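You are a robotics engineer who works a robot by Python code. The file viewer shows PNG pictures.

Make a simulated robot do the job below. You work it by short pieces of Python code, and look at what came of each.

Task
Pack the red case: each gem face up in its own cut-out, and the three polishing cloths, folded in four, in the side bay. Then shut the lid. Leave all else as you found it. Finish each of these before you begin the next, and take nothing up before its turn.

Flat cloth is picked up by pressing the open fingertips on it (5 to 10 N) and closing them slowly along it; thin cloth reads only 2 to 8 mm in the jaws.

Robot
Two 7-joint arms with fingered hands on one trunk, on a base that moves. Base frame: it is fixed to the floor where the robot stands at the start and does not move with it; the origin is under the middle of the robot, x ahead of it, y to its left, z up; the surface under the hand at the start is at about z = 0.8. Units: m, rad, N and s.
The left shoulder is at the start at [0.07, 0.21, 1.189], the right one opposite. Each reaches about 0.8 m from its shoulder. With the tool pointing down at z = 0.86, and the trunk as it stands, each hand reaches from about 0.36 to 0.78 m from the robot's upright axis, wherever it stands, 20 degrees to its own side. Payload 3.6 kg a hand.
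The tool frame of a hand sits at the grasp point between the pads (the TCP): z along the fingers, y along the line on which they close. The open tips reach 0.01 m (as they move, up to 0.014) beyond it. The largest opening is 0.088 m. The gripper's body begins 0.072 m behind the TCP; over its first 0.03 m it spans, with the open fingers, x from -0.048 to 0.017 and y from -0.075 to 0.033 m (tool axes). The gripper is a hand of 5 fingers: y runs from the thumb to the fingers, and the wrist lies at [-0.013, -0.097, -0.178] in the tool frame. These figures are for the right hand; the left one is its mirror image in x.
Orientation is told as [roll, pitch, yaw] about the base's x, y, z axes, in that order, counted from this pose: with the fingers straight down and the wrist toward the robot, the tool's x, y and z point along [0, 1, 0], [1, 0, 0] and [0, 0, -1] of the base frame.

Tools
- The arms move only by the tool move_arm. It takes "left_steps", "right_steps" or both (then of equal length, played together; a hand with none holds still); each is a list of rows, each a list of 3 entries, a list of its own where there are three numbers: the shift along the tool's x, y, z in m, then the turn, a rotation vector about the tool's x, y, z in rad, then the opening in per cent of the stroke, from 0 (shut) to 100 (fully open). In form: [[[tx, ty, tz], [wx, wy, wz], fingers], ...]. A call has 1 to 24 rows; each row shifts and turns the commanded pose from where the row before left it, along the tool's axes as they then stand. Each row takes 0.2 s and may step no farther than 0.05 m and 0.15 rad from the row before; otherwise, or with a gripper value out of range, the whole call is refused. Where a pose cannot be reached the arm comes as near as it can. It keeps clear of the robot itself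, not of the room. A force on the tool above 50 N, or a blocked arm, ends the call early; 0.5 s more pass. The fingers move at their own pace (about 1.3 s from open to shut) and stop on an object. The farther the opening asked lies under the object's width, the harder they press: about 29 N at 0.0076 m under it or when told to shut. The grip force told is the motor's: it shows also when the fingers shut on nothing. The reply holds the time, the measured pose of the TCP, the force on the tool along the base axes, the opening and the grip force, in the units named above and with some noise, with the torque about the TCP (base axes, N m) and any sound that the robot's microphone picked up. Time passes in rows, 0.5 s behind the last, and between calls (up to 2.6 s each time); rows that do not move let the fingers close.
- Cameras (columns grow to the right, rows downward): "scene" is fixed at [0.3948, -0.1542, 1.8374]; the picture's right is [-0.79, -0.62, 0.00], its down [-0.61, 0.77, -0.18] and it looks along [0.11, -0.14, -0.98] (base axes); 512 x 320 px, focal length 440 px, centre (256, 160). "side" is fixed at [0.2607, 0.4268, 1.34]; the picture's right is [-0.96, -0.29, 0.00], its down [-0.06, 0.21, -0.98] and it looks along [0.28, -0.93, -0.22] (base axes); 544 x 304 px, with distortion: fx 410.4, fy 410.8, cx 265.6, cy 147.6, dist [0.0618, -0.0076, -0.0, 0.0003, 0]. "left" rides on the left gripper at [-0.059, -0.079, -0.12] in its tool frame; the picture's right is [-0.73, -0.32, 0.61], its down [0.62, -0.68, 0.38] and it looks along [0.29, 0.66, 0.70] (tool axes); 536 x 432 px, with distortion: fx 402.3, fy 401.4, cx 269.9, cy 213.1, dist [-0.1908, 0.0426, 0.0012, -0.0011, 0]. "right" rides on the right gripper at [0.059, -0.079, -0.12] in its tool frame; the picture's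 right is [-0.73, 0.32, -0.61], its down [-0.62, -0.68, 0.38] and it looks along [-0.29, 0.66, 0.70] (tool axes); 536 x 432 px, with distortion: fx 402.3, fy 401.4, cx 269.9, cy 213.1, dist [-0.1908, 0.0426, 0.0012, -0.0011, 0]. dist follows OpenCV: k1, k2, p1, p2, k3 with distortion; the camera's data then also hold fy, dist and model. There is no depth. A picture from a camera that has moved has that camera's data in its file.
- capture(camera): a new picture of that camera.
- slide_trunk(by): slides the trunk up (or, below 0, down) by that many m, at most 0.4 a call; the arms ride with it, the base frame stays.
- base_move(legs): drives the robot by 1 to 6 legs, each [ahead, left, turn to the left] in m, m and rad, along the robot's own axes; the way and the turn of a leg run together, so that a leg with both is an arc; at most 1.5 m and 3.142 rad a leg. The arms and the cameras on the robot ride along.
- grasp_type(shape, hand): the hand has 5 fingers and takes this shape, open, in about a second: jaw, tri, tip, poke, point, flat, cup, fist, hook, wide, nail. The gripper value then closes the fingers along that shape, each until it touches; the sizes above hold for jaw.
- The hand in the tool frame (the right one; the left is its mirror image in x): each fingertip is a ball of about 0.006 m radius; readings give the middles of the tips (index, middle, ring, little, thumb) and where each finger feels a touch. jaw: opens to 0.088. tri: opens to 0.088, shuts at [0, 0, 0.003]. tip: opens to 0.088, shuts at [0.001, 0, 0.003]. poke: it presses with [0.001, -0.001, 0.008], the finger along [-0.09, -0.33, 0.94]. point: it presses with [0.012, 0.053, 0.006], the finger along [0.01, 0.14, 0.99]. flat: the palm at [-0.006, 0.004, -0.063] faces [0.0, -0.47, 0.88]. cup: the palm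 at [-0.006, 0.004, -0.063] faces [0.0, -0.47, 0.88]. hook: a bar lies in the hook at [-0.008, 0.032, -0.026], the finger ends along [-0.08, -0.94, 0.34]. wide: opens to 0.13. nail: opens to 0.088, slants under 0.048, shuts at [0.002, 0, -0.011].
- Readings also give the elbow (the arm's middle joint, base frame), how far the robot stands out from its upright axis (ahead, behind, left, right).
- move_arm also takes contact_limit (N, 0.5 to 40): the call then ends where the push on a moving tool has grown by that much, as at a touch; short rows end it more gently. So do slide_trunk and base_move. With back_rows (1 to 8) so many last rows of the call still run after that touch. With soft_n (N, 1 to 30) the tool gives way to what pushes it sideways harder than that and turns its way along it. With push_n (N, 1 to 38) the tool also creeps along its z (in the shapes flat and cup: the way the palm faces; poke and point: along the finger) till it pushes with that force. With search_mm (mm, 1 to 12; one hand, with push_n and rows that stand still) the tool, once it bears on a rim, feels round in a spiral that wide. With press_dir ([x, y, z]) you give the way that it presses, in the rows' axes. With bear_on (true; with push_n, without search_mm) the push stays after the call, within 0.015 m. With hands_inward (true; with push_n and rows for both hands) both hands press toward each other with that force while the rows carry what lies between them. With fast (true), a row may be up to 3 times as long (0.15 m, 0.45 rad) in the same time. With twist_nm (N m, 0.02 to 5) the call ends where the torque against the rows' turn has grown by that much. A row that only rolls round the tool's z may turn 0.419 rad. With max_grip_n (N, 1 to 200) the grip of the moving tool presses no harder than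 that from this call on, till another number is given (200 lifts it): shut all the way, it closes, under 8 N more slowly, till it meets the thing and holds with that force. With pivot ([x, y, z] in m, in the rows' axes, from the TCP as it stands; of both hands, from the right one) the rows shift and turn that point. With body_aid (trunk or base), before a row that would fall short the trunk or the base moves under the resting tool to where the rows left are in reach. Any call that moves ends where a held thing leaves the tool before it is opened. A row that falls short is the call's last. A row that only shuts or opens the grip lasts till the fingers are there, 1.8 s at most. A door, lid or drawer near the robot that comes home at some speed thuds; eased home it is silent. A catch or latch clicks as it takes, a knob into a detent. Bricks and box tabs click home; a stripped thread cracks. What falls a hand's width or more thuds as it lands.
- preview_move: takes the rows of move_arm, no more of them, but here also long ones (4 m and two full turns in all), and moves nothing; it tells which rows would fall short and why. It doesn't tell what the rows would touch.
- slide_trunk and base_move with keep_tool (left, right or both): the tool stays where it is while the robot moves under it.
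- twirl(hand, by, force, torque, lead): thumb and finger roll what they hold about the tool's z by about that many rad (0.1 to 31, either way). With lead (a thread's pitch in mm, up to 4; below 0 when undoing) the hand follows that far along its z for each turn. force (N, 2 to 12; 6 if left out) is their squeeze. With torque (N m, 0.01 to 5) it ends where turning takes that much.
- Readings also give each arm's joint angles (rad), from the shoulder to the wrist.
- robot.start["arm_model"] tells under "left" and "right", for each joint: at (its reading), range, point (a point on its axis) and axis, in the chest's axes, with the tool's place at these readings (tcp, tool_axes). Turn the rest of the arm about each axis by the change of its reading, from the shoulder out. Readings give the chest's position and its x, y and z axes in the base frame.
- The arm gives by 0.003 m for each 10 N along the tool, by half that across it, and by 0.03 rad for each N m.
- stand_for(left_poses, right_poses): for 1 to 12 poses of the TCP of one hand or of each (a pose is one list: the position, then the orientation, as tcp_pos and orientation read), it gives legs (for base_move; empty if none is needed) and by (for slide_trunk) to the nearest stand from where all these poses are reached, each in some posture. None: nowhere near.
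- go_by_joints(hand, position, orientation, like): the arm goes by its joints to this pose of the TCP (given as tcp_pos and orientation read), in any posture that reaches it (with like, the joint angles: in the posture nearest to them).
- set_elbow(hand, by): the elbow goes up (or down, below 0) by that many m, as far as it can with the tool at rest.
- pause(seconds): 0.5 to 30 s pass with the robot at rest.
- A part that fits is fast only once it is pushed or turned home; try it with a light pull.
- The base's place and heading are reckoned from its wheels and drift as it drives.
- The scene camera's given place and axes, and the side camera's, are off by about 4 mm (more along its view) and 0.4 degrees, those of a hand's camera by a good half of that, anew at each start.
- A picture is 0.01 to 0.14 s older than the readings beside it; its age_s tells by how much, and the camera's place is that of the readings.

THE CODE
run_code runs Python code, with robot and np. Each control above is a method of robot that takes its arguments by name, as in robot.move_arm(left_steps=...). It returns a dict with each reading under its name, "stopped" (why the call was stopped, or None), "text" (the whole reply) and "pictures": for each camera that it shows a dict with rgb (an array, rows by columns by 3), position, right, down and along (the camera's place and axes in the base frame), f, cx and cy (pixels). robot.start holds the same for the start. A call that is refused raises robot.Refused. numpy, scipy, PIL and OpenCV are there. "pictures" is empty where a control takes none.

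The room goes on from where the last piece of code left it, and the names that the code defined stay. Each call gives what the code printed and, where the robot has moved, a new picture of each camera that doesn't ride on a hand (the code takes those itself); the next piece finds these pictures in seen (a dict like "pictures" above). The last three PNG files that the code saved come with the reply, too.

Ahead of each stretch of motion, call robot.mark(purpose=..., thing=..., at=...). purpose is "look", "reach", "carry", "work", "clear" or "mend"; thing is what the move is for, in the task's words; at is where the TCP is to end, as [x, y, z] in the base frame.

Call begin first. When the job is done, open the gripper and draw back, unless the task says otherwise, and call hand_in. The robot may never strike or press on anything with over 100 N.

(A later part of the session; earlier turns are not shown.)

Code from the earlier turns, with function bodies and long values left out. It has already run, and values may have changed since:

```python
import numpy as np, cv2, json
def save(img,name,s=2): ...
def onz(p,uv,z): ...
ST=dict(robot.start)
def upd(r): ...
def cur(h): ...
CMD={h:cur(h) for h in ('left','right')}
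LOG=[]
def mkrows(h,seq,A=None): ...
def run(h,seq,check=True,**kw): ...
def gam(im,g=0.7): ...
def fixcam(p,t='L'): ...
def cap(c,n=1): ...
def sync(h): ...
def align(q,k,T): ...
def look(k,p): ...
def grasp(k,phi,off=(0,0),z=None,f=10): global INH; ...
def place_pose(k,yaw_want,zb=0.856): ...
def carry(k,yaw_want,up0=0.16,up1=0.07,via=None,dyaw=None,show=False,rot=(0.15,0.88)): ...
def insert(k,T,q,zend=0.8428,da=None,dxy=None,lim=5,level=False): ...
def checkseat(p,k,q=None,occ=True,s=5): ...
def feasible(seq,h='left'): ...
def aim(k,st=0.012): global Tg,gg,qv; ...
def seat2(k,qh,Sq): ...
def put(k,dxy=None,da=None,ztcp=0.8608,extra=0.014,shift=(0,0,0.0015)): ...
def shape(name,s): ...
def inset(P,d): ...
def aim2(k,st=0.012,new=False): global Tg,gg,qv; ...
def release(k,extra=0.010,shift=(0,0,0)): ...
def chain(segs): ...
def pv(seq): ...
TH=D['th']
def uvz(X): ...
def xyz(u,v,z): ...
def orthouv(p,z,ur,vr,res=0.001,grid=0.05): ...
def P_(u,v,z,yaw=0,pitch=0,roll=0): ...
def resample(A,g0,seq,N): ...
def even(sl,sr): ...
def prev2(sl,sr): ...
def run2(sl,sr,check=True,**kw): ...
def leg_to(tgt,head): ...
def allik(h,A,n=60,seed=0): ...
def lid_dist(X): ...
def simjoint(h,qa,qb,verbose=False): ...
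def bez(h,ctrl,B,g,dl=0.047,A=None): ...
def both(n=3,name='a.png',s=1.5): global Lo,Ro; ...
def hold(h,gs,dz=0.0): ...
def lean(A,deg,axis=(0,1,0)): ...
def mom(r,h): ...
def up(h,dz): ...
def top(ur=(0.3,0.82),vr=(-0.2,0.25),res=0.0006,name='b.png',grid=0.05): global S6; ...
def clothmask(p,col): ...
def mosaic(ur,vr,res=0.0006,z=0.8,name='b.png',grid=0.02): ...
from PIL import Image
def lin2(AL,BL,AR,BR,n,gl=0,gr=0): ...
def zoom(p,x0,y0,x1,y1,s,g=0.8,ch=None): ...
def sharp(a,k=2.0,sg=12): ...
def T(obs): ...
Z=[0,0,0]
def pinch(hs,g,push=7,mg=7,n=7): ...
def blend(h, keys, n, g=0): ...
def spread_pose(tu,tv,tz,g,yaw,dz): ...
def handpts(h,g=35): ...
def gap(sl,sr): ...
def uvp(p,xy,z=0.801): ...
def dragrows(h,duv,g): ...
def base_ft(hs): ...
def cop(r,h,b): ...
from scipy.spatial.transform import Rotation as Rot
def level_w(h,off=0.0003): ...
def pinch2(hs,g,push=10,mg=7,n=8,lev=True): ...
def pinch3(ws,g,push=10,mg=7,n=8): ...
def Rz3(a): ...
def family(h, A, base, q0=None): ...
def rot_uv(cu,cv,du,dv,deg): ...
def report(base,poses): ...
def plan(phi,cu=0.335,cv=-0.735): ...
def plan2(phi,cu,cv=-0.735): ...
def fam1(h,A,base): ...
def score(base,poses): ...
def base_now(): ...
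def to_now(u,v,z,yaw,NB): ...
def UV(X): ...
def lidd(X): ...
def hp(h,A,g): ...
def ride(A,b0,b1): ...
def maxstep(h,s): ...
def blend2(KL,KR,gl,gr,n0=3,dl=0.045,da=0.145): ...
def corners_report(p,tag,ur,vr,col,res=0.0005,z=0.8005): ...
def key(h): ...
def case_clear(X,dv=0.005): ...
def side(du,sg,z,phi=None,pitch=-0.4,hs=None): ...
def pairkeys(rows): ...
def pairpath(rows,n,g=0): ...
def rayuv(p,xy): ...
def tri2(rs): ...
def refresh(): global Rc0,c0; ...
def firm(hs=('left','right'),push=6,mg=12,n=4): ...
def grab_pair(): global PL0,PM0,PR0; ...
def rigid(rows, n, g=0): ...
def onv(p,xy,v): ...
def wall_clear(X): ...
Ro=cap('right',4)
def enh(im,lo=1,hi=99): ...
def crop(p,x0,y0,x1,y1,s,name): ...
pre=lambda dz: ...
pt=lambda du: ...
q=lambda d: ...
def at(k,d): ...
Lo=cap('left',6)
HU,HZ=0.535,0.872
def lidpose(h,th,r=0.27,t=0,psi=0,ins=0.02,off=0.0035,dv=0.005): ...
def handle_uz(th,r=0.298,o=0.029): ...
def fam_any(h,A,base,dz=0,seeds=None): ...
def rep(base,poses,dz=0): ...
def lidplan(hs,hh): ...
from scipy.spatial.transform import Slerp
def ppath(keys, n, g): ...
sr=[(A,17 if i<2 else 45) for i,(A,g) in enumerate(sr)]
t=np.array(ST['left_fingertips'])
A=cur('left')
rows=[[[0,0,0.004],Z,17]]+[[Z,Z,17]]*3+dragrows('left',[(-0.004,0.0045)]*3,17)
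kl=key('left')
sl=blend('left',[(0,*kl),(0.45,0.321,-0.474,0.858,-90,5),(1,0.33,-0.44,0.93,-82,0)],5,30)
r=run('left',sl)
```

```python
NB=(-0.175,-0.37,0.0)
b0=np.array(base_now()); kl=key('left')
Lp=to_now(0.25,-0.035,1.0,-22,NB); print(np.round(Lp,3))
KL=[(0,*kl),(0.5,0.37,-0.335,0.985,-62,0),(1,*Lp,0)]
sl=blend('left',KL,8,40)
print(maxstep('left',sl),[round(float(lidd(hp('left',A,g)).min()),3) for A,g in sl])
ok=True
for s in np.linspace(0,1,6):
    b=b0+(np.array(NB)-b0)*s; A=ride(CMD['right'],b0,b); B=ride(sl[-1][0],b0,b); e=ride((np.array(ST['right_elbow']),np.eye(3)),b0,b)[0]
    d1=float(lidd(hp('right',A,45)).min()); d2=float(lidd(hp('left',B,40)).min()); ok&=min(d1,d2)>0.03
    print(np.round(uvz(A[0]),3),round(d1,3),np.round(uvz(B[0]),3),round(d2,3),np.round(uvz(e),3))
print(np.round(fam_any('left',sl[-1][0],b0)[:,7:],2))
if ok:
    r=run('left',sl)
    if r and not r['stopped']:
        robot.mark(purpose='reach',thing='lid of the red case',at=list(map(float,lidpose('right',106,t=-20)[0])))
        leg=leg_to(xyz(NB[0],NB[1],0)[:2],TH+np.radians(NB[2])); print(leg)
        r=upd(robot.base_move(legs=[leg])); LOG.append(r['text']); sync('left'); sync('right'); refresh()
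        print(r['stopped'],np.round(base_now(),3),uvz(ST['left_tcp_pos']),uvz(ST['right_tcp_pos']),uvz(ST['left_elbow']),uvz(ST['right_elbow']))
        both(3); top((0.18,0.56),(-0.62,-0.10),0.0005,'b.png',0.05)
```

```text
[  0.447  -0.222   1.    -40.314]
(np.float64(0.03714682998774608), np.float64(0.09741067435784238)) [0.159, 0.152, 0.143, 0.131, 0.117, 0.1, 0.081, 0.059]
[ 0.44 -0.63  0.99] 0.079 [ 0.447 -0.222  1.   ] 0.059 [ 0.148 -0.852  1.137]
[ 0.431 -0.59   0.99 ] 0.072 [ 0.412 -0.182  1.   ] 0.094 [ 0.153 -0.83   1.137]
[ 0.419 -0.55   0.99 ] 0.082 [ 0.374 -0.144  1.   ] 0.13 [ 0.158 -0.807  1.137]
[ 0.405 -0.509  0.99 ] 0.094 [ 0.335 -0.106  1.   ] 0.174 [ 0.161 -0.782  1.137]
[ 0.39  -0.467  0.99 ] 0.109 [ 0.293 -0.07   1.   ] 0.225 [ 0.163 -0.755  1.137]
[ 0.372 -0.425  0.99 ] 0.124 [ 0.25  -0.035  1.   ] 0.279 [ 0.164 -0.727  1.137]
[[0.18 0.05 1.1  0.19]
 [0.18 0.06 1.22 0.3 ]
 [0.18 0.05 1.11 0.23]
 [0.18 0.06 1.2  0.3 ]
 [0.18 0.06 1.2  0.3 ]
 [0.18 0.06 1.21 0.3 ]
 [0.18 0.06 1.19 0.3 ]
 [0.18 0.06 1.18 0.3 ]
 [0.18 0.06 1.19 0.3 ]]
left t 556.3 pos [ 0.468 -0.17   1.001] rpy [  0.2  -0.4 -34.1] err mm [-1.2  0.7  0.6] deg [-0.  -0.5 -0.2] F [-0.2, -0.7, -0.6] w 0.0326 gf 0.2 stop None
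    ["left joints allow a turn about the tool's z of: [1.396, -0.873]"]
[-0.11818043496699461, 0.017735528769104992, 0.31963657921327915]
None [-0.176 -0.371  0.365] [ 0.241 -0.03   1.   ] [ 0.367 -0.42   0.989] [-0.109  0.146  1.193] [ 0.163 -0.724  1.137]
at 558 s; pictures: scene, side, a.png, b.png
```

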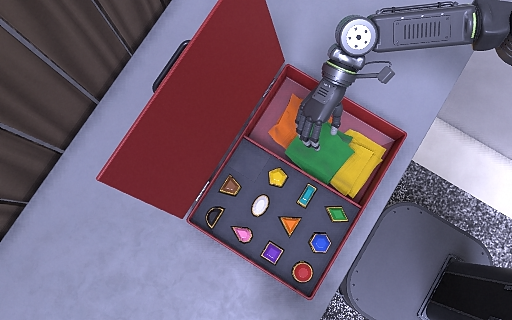

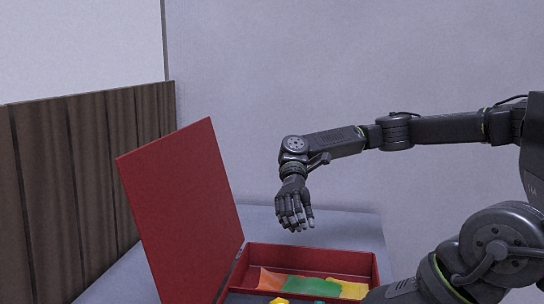

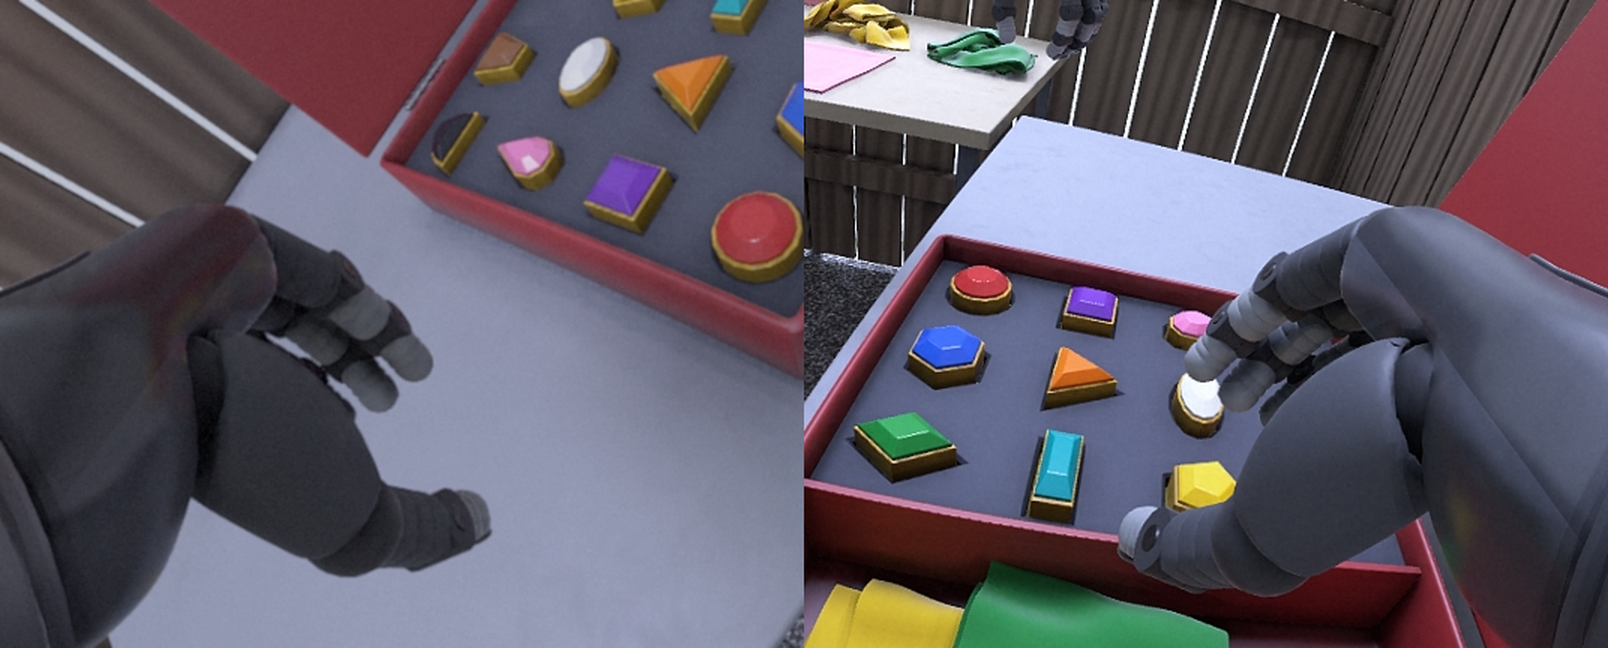

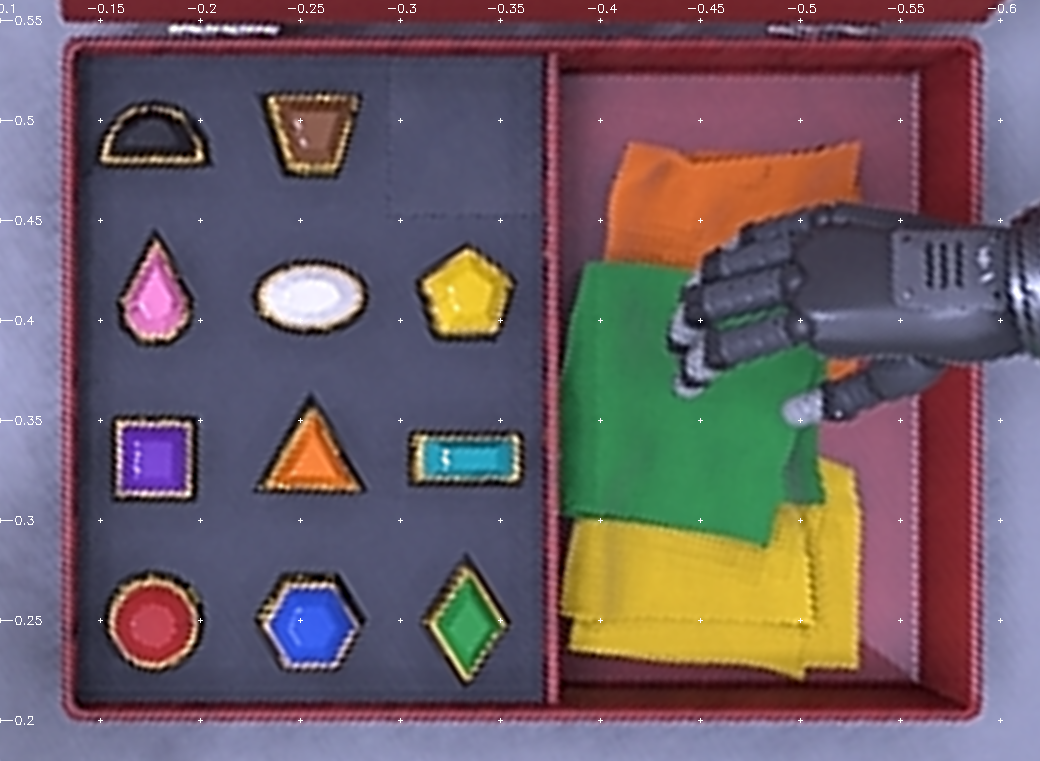

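```python
pL=fixcam(Lo); pR=fixcam(Ro,'R')
print('L: rim far-left',uvp(pL,(382/1.5,163/1.5),0.869),'lid bottom-left',uvp(pL,(367/1.5,157/1.5),0.877),'rim left side',uvp(pL,(600/1.5,268/1.5),0.869), 'hinge',uvp(pL,(425/1.5,87/1.5),0.872))
print('R: rim near-left',uvp(pR,((941-804)/1.5,235/1.5),0.869),'divider far',uvp(pR,((1419-804)/1.5,571/1.5),0.8585),'divider near',uvp(pR,((812-804)/1.5,484/1.5),0.8585))
print('R: gems red',uvp(pR,((981-804)/1.5,279/1.5),0.866),'blue',uvp(pR,((947-804)/1.5,342/1.5),0.866),'teal',uvp(pR,((1061-804)/1.5,452/1.5),0.866))
print('L: gems red',uvp(pL,(757/1.5,225/1.5),0.866),'purple',uvp(pL,(624/1.5,183/1.5),0.866))
S6=cap('scene',4); pS=fixcam(S6,'S')
print('S: red',uvp(pS,(302,271.5),0.866),'blue',uvp(pS,(320,242),0.866),'teal',uvp(pS,(306.5,194),0.866),'purple',uvp(pS,(271,252.5),0.866))
print('green fold top',[onv(pR,((992-804)/1.5,563/1.5),v) for v in (-0.365,-0.372)])
print(ST['right_joint angles'],ST['left_joint angles'],ST['right_force'],ST['left_force'])
```

```text
L: rim far-left [ 0.521 -0.134  0.869] lid bottom-left [ 0.53  -0.132  0.877] rim left side [ 0.31  -0.124  0.869] hinge [ 0.526 -0.202  0.872]
R: rim near-left [ 0.214 -0.139  0.869] divider far [ 0.524 -0.364  0.859] divider near [ 0.224 -0.362  0.859]
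R: gems red [ 0.256 -0.182  0.866] blue [ 0.255 -0.254  0.866] teal [ 0.333 -0.322  0.866]
L: gems red [ 0.252 -0.174  0.866] purple [ 0.328 -0.173  0.866]
S: red [ 0.258 -0.178  0.866] blue [ 0.257 -0.252  0.866] teal [ 0.335 -0.326  0.866] purple [ 0.335 -0.177  0.866]
green fold top [array([ 0.309, -0.365,  0.826]), array([ 0.31 , -0.372,  0.838])]
[1.358, 0.572, -1.487, 1.185, 2.447, -1.114, -0.843] [1.482, 1.663, -1.545, 2.227, 1.391, -0.874, 0.236] [-0.4, 2.4, -0.6] [-0.1, -0.8, -0.4]
at 558 s; pictures: none, as the robot has not moved
```

```python
HU=0.5335; DV=0.001
def lidd2(X,th):
    U=UV(X); th=np.radians(th); e=np.array([-np.cos(th),np.sin(th)]); n=np.array([np.sin(th),np.cos(th)])
    rel=U[:,[0,2]]-[HU,HZ]; s=rel@e; o=rel@n
    ds=np.maximum(0,np.maximum(-s,s-0.33)); do=np.maximum(0,np.maximum(-o,o-0.008)); dv=np.maximum(0,np.maximum(U[:,1]-(-0.137+DV),(-0.565+DV)-U[:,1]))
    return np.sqrt(ds**2+do**2+dv**2)
LP_=lambda th,**k: lidpose('right',th,dv=DV,**k)
pre=LP_(106,t=-18,ins=-0.03); grasp=LP_(106,t=-18,ins=0.024)
Rq=Slerp([0,1],Rot.from_matrix([CMD['right'][1],pre[1]]))
keys=[(0,CMD['right']),(0.4,(xyz(0.445,-0.56,1.06),Rq(0.45).as_matrix())),(0.75,(xyz(0.555,-0.618,1.12),Rq(0.85).as_matrix())),(1,pre)]
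for n in range(8,24):
    sr=ppath(keys,n,48)
    if maxstep('right',sr)[0]<0.045 and maxstep('right',sr)[1]<0.145: break
print(n,[round(float(lidd2(hp('right',A,g),106).min()),3) for A,g in sr])
ins=ppath([(0,pre),(1,grasp)],3,48); print([round(float(lidd2(hp('right',A,g),106).min()),3) for A,g in ins])
def arc(ths,g):
    out=[]
    for th in ths:
        t=np.interp(th,[22,65,106],[12,-4,-18]); psi=np.interp(th,[22,65,106],[-15,-5,0])
        out.append((LP_(th,t=t,psi=psi,ins=0.024),g))
    return out
ar=arc(np.linspace(106,22,8)[1:],15)
pr=robot.preview_move(right_steps=mkrows('right',sr+ins+ar)[:24]); print(len(sr+ins+ar),pr['text'][:600])
for A,g in ar[-3:]:
    U=UV(hp('right',A,g)); print('lowest',U[:,2].min().round(3),'case',round(float(wall_clear(hp('right',A,g))),3))
```

```text
15 [0.113, 0.102, 0.092, 0.081, 0.074, 0.068, 0.057, 0.052, 0.054, 0.051, 0.05, 0.049, 0.045, 0.038, 0.02]
[0.012, 0.012, 0.008]
25 every row is in reach
right fingertips at the last pose, as now bent (base frame): [[0.379, -0.494, 1.049], [0.391, -0.495, 1.041], [0.403, -0.5, 1.034], [0.415, -0.511, 1.031], [0.355, -0.504, 1.004]]
lowest 0.976 case 0.14
lowest 0.936 case 0.11
lowest 0.892 case 0.06
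at 558 s; pictures: scene, side
```

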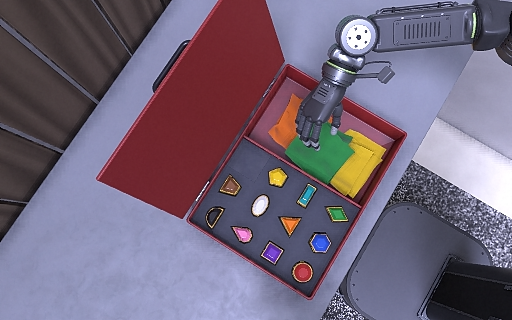

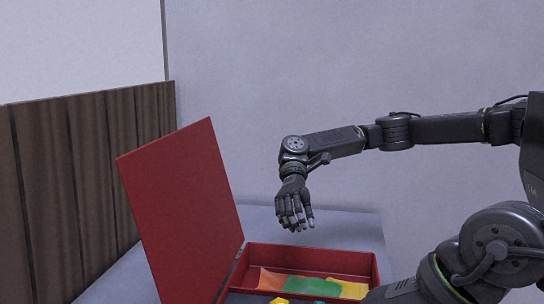

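```python
r=run('right',sr)
print(uvz(ST['right_elbow']),ST['right_joint angles'])
Ro=cap('right',4); save(Ro['rgb'],'a.png',2); Sd=cap('side',3); save(Sd['rgb'][80:260,150:330],'b.png',5)
t=np.array(ST['right_fingertips']); A=cur('right'); print(np.round(UV(t@A[1].T+A[0]),4).tolist())
```

```text
right t 562.0 pos [ 0.673 -0.523  1.131] rpy [ 85.   15.1 -12.1] err mm [-0.2 -0.4  0.4] deg [ 0.  -0.1  0.2] F [-2.1, 4.9, -4.3] w 0.0418 gf 0.0 stop None
    ["right joints allow a turn about the tool's z of: [0.349, -0.524]"]
[ 0.173 -0.708  1.153] [1.381, 0.504, -1.084, 0.552, 2.285, -0.688, 0.541]
[[0.638, -0.5996, 1.1279], [0.634, -0.6004, 1.1146], [0.6296, -0.6028, 1.1017], [0.6242, -0.613, 1.0899], [0.5867, -0.5826, 1.1378]]
at 562 s; pictures: scene, side, a.png, b.png
```

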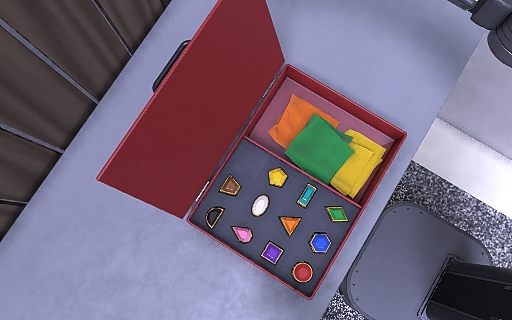

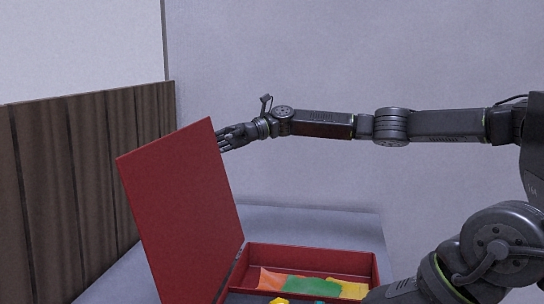

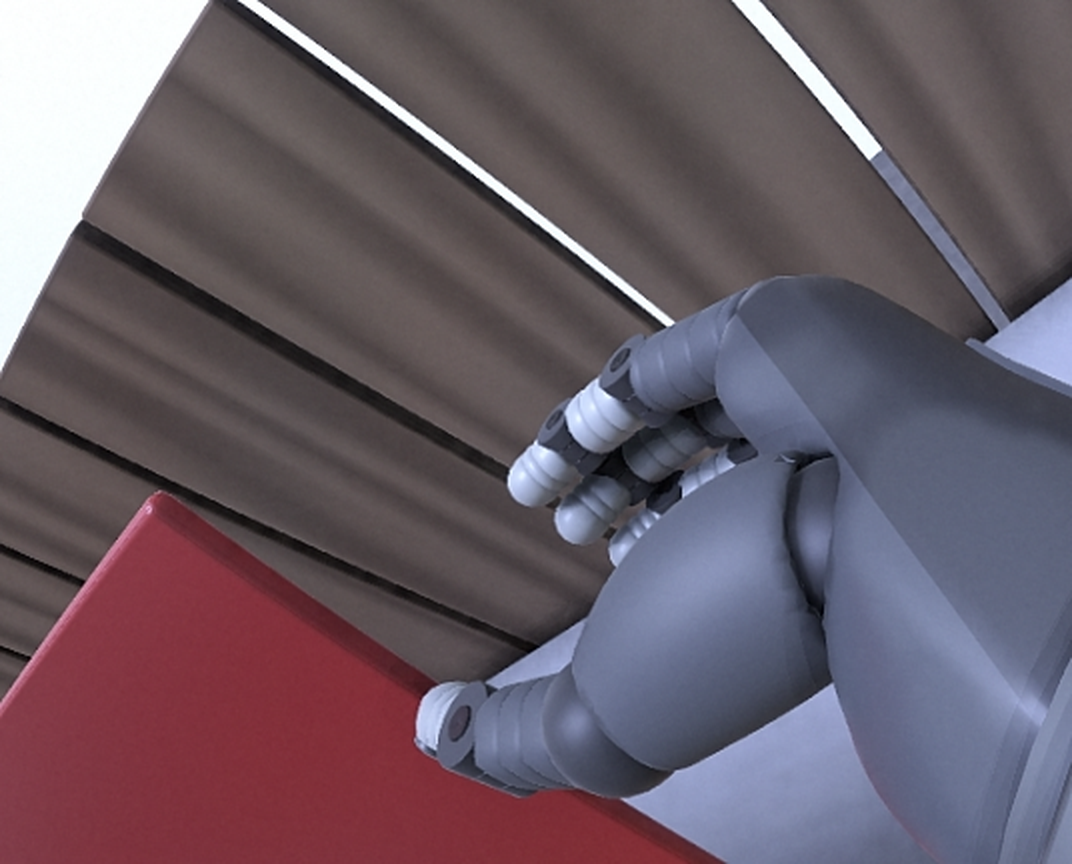

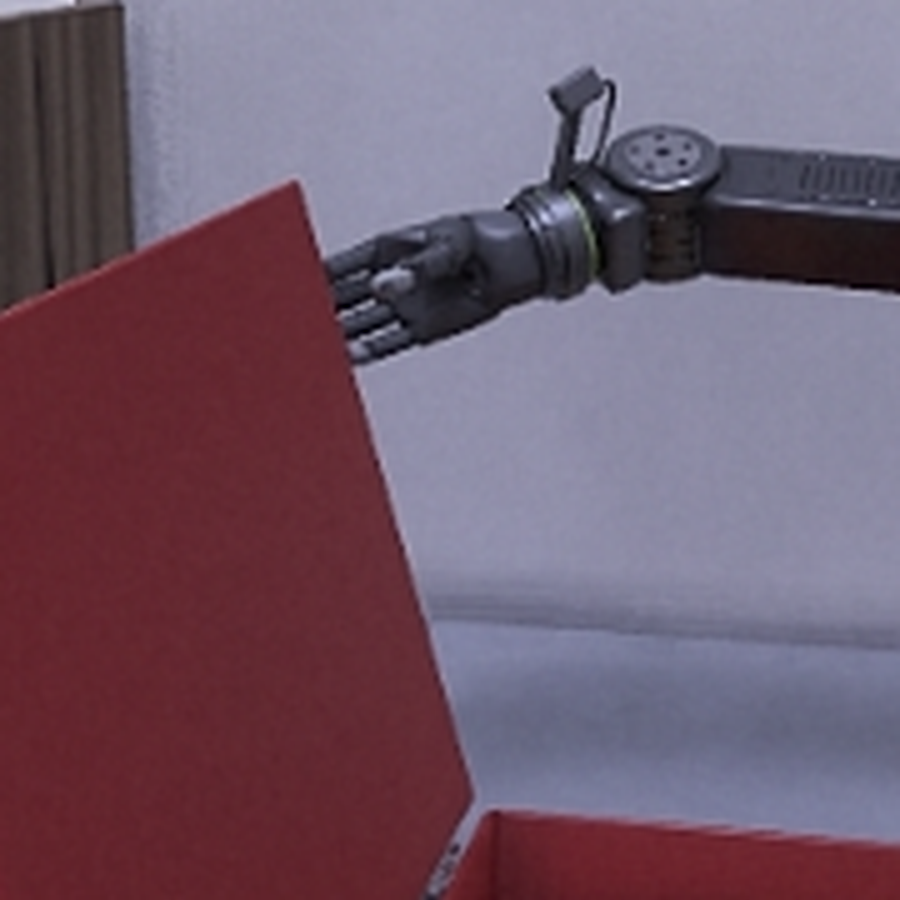

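```python
pR=fixcam(Ro,'R')
def ray2(p,xy):
    z0=p['position'][2]; 
    for dz in (-0.1,0.1):
        a=np.ravel(onz(p,xy,z0+dz)); d=a-np.array(p['position'])
        if d@np.array(p['along'])>0: return uvz(p['position']),uvz(d)/np.linalg.norm(d)
r1=ray2(pR,(157/2,503/2)); r2=ray2(Sd,(150+298/5-0.5,80+182/5-0.5))
print(tri2([r1,r2]))
for xy in [(163,515),(400,683),(680,848)]:
    o,d=ray2(pR,(xy[0]/2,xy[1]/2)); X=o+d*(-0.564-o[1])/d[1]; rel=X[[0,2]]-[HU,HZ]; print(np.round(X,4),'theta',round(180-np.degrees(np.arctan2(rel[1],rel[0])),2),'r',round(np.linalg.norm(rel),3))
top((0.18,0.56),(-0.62,-0.10),0.0005,'b.png',0.05)
```

```text
(array([ 0.62 , -0.563,  1.193]), [0.0013, 0.0013])
[ 0.617 -0.564  1.19 ] theta 104.69 r 0.329
[ 0.601 -0.564  1.135] theta 104.41 r 0.272
[ 0.581 -0.564  1.052] theta 104.65 r 0.186
at 562 s; pictures: b.png
```

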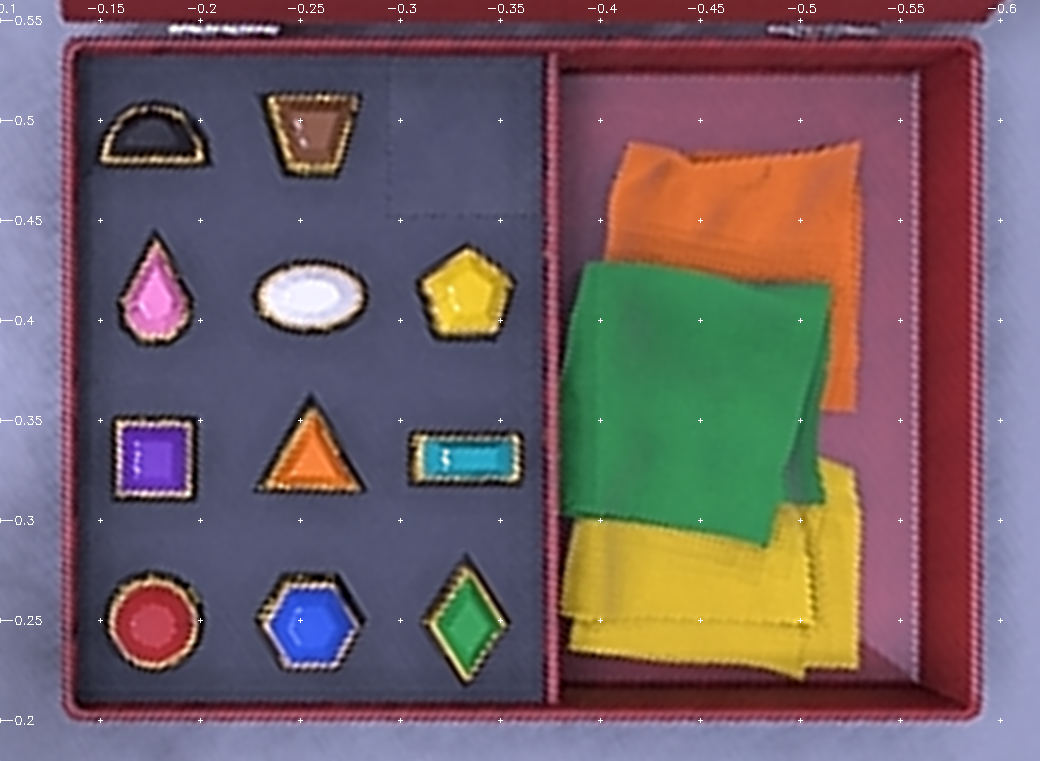

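```python
sync('right')
def arc(ths,g):
    out=[]
    for th in ths:
        t=np.interp(th,[22,65,105],[12,-4,-18]); psi=np.interp(th,[22,65,105],[-15,-5,0])
        out.append((LP_(th,t=t,psi=psi,ins=0.025),g))
    return out
g0=arc([104.3],48)[0][0]
ins=ppath([(0,CMD['right']),(1,g0)],4,48)
print([round(float(lidd2(hp('right',A,g),104.8).min()),3) for A,g in ins])
r=run('right',ins,max_grip_n=4)
F0=np.array(r['right_force'])
if not r['stopped']:
    robot.mark(purpose='work',thing='lid of the red case (shut it)',at=list(map(float,arc([22],14)[0][0][0])))
    seq=arc([104,103.2,101.5,98.5,94.5,90,85,80,75,70,65.5,62,60],14)
    r=run('right',seq)
    print(r['text'])
    Ro=cap('right',3); save(Ro['rgb'],'a.png',2)
```

```text
[0.009, 0.01, 0.011, 0.005]
right t 563.4 pos [ 0.66  -0.467  1.133] rpy [ 85.5  13.7 -11.8] err mm [ 0.   1.  -0.3] deg [0.  0.1 0.1] F [-2.4, 4.7, -4.0] w 0.0418 gf 0.0 stop None
    ["right joints allow a turn about the tool's z of: [0.698, -0.698]"]
right t 567.5 pos [ 0.459 -0.49   1.107] rpy [ 85.  -30.1   4.1] err mm [-0.4  1.2 -0.5] deg [-0.1  0.1  0.1] F [-2.1, 4.8, -4.1] w 0.0115 gf 0.0 stop None
    ['right_touch: [-, -, -, -, [0.0013, -0.0071, 0.0033]]', "right joints allow a turn about the tool's z of: [2.443, -1.047]"]
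time: 567.5
left_tcp_pos: [0.2427, -0.0035, 1.0017]
left_orientation: [0.005, -0.007, -0.265]
left_force: [0.0, -0.6, -0.7]
left_moment: [0.1, 0.06, 0.14]
left_grip_width: 0.0326
left_gripper_force: 0.1
left_shape: jaw
left_fingertips: [[-0.0052, 0.0242, 0.0027], [0.0093, 0.0241, 0.0039], [0.0239, 0.0238, 0.0009], [0.0368, 0.0245, -0.0101], [0.0, -0.0243, 0.0031]]
left_joint angles: [1.482, 1.663, -1.545, 2.225, 1.391, -0.876, 0.236]
left_elbow: [-0.125, 0.133, 1.194]
right_tcp_pos: [0.4587, -0.4897, 1.1071]
right_orientation: [1.483, -0.525, 0.071]
right_force: [-2.1, 4.8, -4.1]
right_moment: [0.77, -0.14, -0.27]
right_grip_width: 0.0115
right_gripper_force: 0.0
right_shape: jaw
right_fingertips: [[0.005, 0.0116, 0.0042], [-0.0094, 0.0124, 0.004], [-0.0228, 0.012, -0.0006], [-0.036, 0.0141, -0.0095], [0.0012, -0.012, 0.0022]]
right_touch: [-, -, -, -, [0.0013, -0.0071, 0.0033]]
right_joint angles: [0.489, 0.735, -0.353, 1.625, 2.442, -0.585, -0.347]
right_elbow: [0.116, -0.772, 0.999]
right joints allow a turn about the tool's z of: [2.443, -1.047]
trunk travel left (down, up): [-0.728, 0.212]
robot x, y, heading: [-0.1333, -0.3878, 0.118]
stands out: [0.63, 0.27, 0.58, 0.48]
chest position: [-0.1333, -0.3903, 1.1953]
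chest axes: [[0.9931, 0.1173, -0.0009], [-0.1173, 0.9931, -0.0002], [0.0008, 0.0003, 1.0]]
at 567 s; pictures: scene, side, a.png
```

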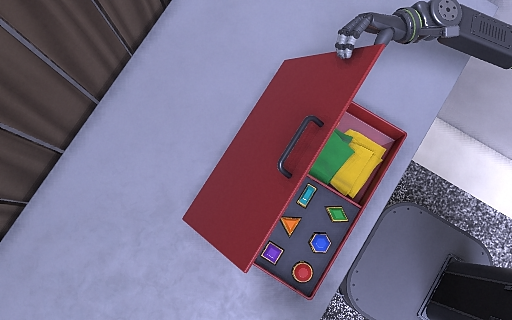

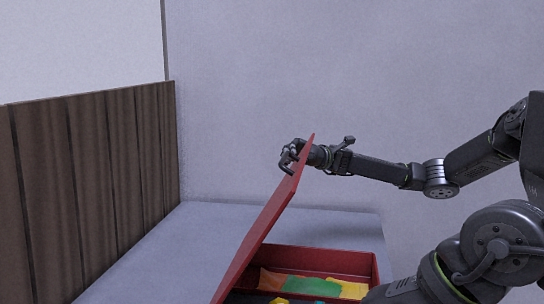

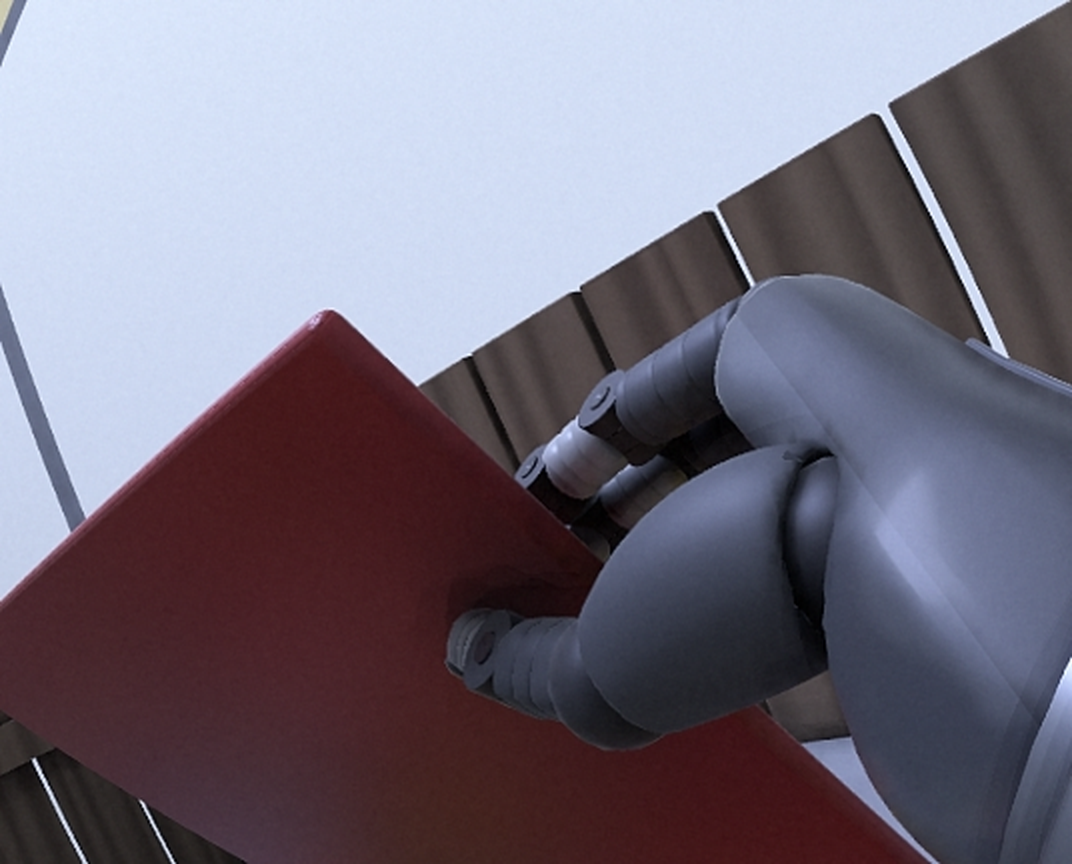

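```python
S6=cap('scene',8); Sd=cap('side',8); pS=fixcam(S6,'S')
crop(S6,255,100,335,190,11,'a.png'); crop(Sd,260,120,340,200,12,'b.png'); Lo=cap('left',3); save(gam(Lo['rgb'],0.75),'c.png',2)
```

```text
at 567 s; pictures: a.png, b.png, c.png
```

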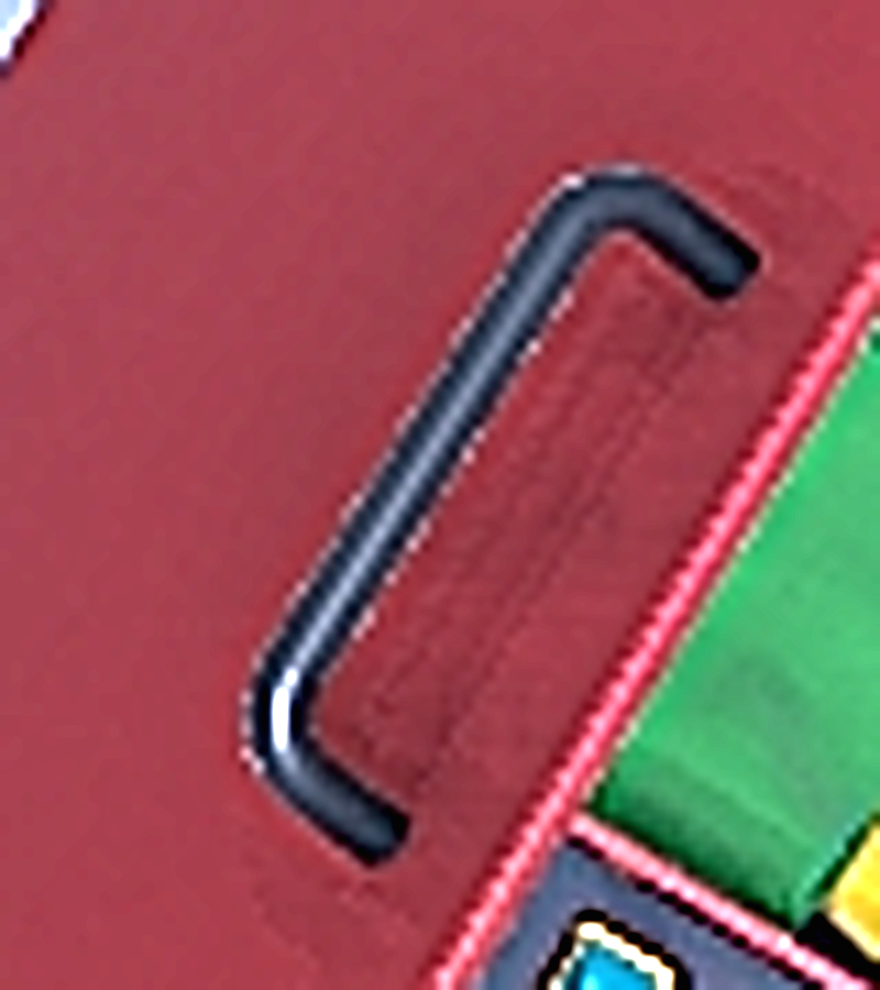

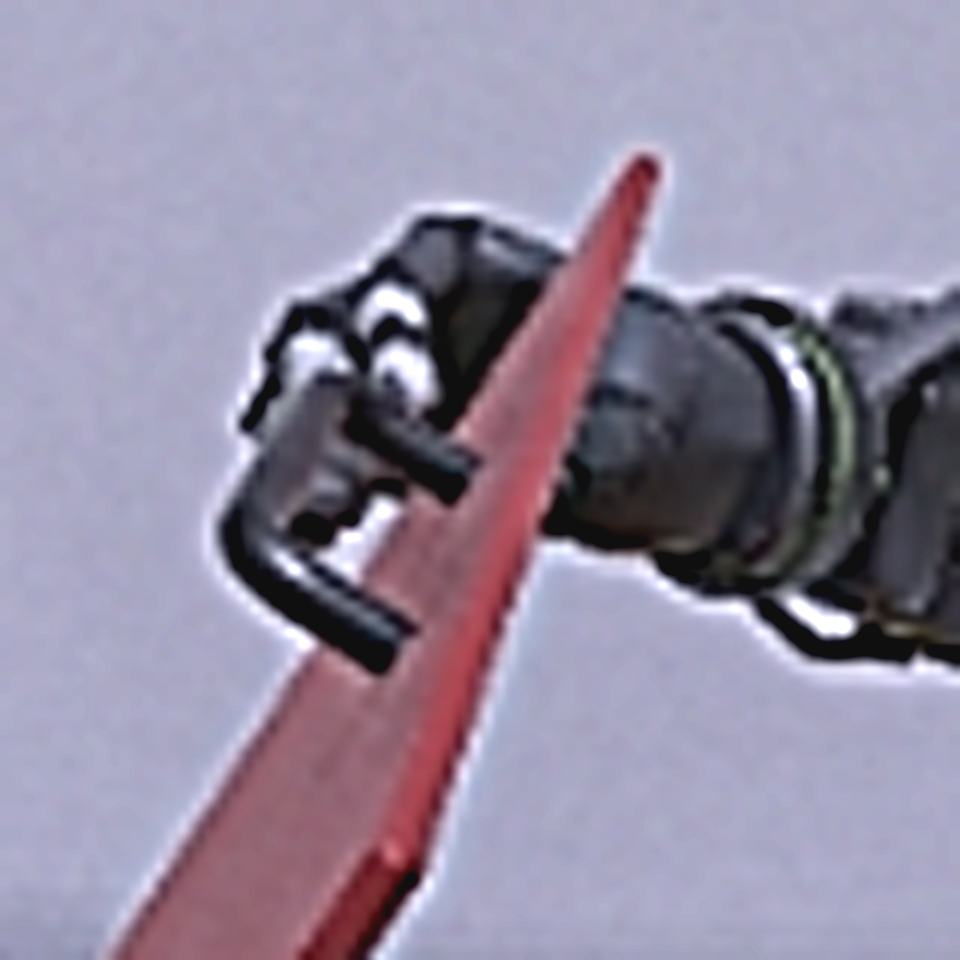

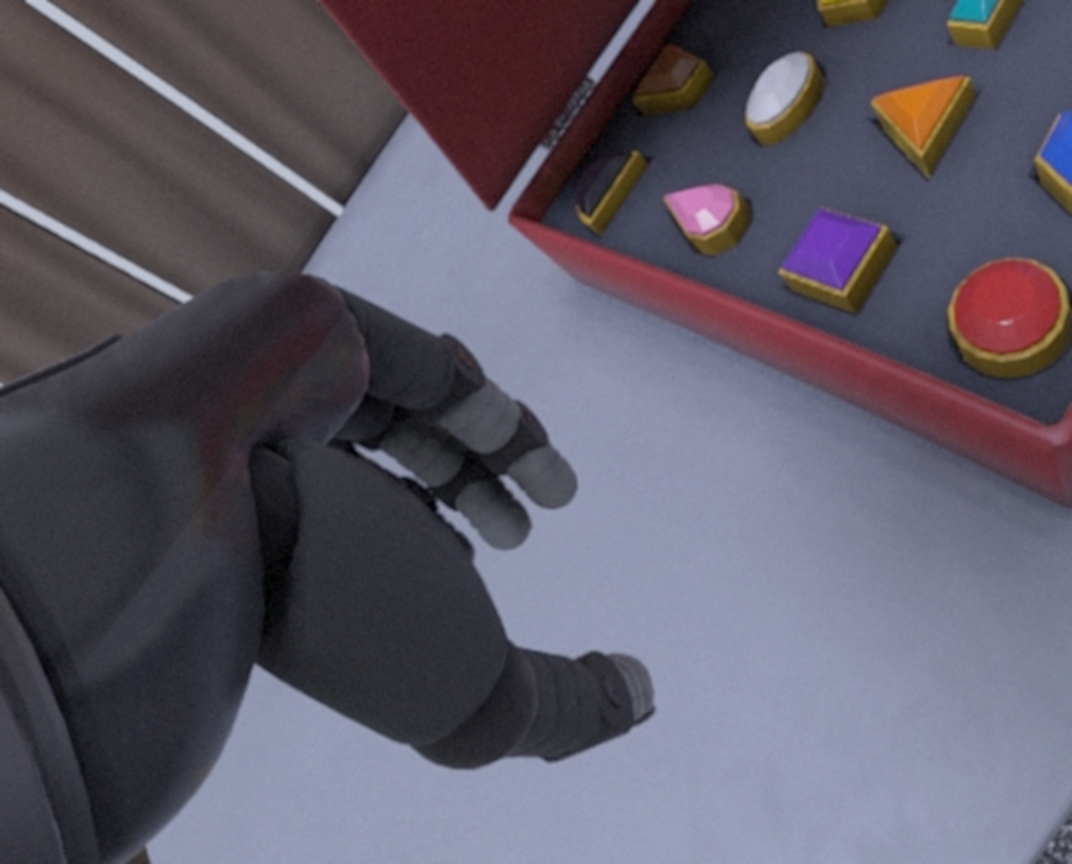

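```python
Sx=lambda x,y:(255+x/11-0.5,100+y/11-0.5); Dx=lambda x,y:(260+x/12-0.5,120+y/12-0.5)
def inlid(X,th):
    th=np.radians(th); rel=X[[0,2]]-[HU,HZ]; return round(float(rel@[-np.cos(th),np.sin(th)]),4),round(float(rel@[np.sin(th),np.cos(th)]),4)
pts={'foot L':((393,845),(400,652)),'foot R':((740,280),(470,482)),'bend L':((278,740),(245,545)),'corner L':None}
res={}
for k,v in pts.items():
    if v: X,e=tri2([ray2(pS,Sx(*v[0])),ray2(Sd,Dx(*v[1]))]); res[k]=X; print(k,X,e,inlid(X,59.5))
X,e=tri2([ray2(pS,(246,271)),ray2(Sd,Dx(400,858))]); print('corner L',X,e,inlid(X,59.5))
o,d=ray2(pS,Sx(440,435)); Xb=o+d*(-0.351-o[1])/d[1]; print('bar mid by v',Xb,inlid(Xb,59.5))
for z in (1.13,1.14,1.15,1.16): Xb=o+d*(z-o[2])/d[2]; print(Xb,inlid(Xb,59.5))
t=np.array(ST['right_fingertips']); A=cur('right'); U=UV(t@A[1].T+A[0]); print('thumb',U[4],inlid(U[4],59.5))
```

```text
foot L [ 0.383 -0.3    1.135] [0.0002, 0.0002] (0.3031, 0.0042)
foot R [ 0.383 -0.399  1.136] [0.0004, 0.0004] (0.3037, 0.0044)
bend L [ 0.406 -0.302  1.15 ] [0.0007, 0.0007] (0.3043, 0.0312)
corner L [ 0.365 -0.139  1.158] [0.0002, 0.0002] (0.3321, 0.0004)
bar mid by v [ 0.408 -0.351  1.155] (0.3076, 0.0359)
[ 0.409 -0.357  1.13 ] (0.2852, 0.0241)
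[ 0.409 -0.355  1.14 ] (0.2941, 0.0288)
[ 0.409 -0.352  1.15 ] (0.3029, 0.0335)
[ 0.408 -0.35   1.16 ] (0.3118, 0.0381)
thumb [ 0.391 -0.535  1.102] (0.2707, -0.0065)
at 567 s; pictures: none, as the robot has not moved
```

```python
def hpose(th,up=0.0,pitch=-3,v=-0.358):
    u,z=handle_uz(th,0.304,0.034); return P_(u,v,z-0.002+up,pitch=pitch)
sync('left'); sync('right')
def arc(ths,g,ins=0.025):
    out=[]
    for th in ths:
        t=np.interp(th,[20,65,105],[12,-4,-18]); psi=np.interp(th,[20,65,105],[-15,-5,0])
        out.append((LP_(th,t=t,psi=psi,ins=ins),g))
    return out
ths=[58,54,49,44,39,34,29.5,25.5,22.5,20.8,20.2,20,20,20,20,20]
sr=arc(ths,14)
kl=key('left'); ub,zb=handle_uz(20,0.304,0.034); print(ub,zb)
KL=[(0,*kl),(0.35,0.245,-0.035,1.05,-14,0),(0.55,0.25,-0.11,1.075,-8,0),(0.85,0.256,-0.32,1.068,0,-3),(1,ub,-0.358,zb+0.035,0,-3)]
sl=blend('left',KL,16,40)
print(maxstep('left',sl),maxstep('right',sr))
print([round(float(lidd2(hp('left',A,g),th).min()),3) for (A,g),th in zip(sl,ths)])
print(gap(sl,sr)); print(prev2(sl,sr))
tail=[(hpose(20),40),(hpose(10),0),(hpose(0),0),(hpose(0,0.05),40)]
pr=robot.preview_move(left_steps=mkrows('left',sl+tail)); print(pr['text'][:300])
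print('right lowest',UV(hp('right',*sr[-1]))[:,2].min(),wall_clear(hp('right',*sr[-1])))
```

```text
0.25946212815415653 1.0079236726777243
(np.float64(0.05137088295710203), np.float64(0.0411082811367612)) (np.float64(0.023556448121910416), np.float64(0.0905521235776937))
[0.125, 0.106, 0.085, 0.075, 0.074, 0.073, 0.067, 0.055, 0.06, 0.069, 0.07, 0.069, 0.067, 0.063, 0.053, 0.04]
[0.469 0.468 0.468 0.467 0.466 0.462 0.445 0.42  0.393 0.356 0.308 0.258 0.217 0.191 0.171 0.156]
['every row is in reach']
every row is in reach
left fingertips at the last pose, as now bent (base frame): [[0.292, -0.332, 0.951], [0.291, -0.318, 0.95], [0.289, -0.303, 0.953], [0.288, -0.291, 0.964], [0.244, -0.333, 0.949]]
right lowest 0.881396790899803 0.05187167535122223
at 567 s; pictures: scene, side
```

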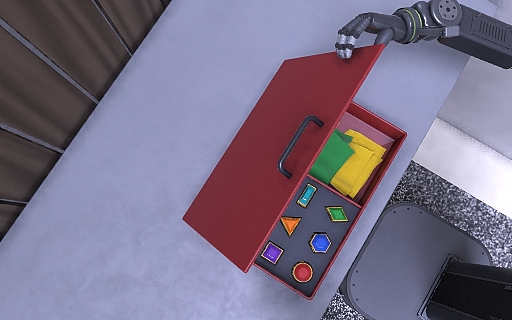

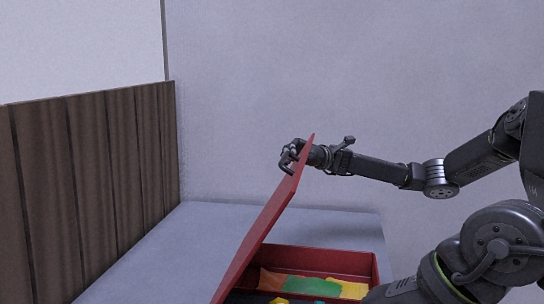

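```python
ths=[58.5,55,50.5,46,41.5,37,32.5,28.5,25,22.5,21,20.3,20,20,20,20,20,20]
sr=arc(ths,14)
KL=[(0,*kl),(0.33,0.245,-0.035,1.05,-14,0),(0.52,0.25,-0.11,1.075,-8,0),(0.85,0.256,-0.32,1.068,0,-3),(1,ub,-0.358,zb+0.035,0,-3)]
sl=blend('left',KL,18,40)
cl=[round(float(lidd2(hp('left',A,g),th).min()),3) for (A,g),th in zip(sl,ths)]; print(maxstep('left',sl),cl)
if min(cl)>0.03:
    r=run2(sl,sr)
    both(3); Sd=cap('side',4); crop(Sd,240,130,440,304,5,'b.png')
```

```text
(np.float64(0.04120433376274358), np.float64(0.03323847447827776)) [0.127, 0.11, 0.089, 0.077, 0.074, 0.074, 0.068, 0.056, 0.051, 0.06, 0.067, 0.07, 0.07, 0.068, 0.066, 0.061, 0.052, 0.04]
left uvz [ 0.259 -0.358  1.042] err [-0.9  0.1 -1. ] rpy [ 0.2 -3.   6.4] F [-0.3, -0.8, -0.5] w 0.0326 gf 0.1 elbow [ 0.144 -0.089  1.353] touch None
right uvz [ 0.282 -0.539  0.966] err [ 0.6 -0.1 -1.3] rpy [ 49.6 -64.6  33.6] F [-1.0, 4.3, -5.0] w 0.0103 gf 0.0 elbow [-0.068 -0.734  0.926] touch [None, None, None, None, [0.0001, -0.0086, 0.0017]]
t 572.5 stop None ['stands out: [0.51, 0.27, 0.35, 0.43]']
at 573 s; pictures: scene, side, a.png, b.png
```

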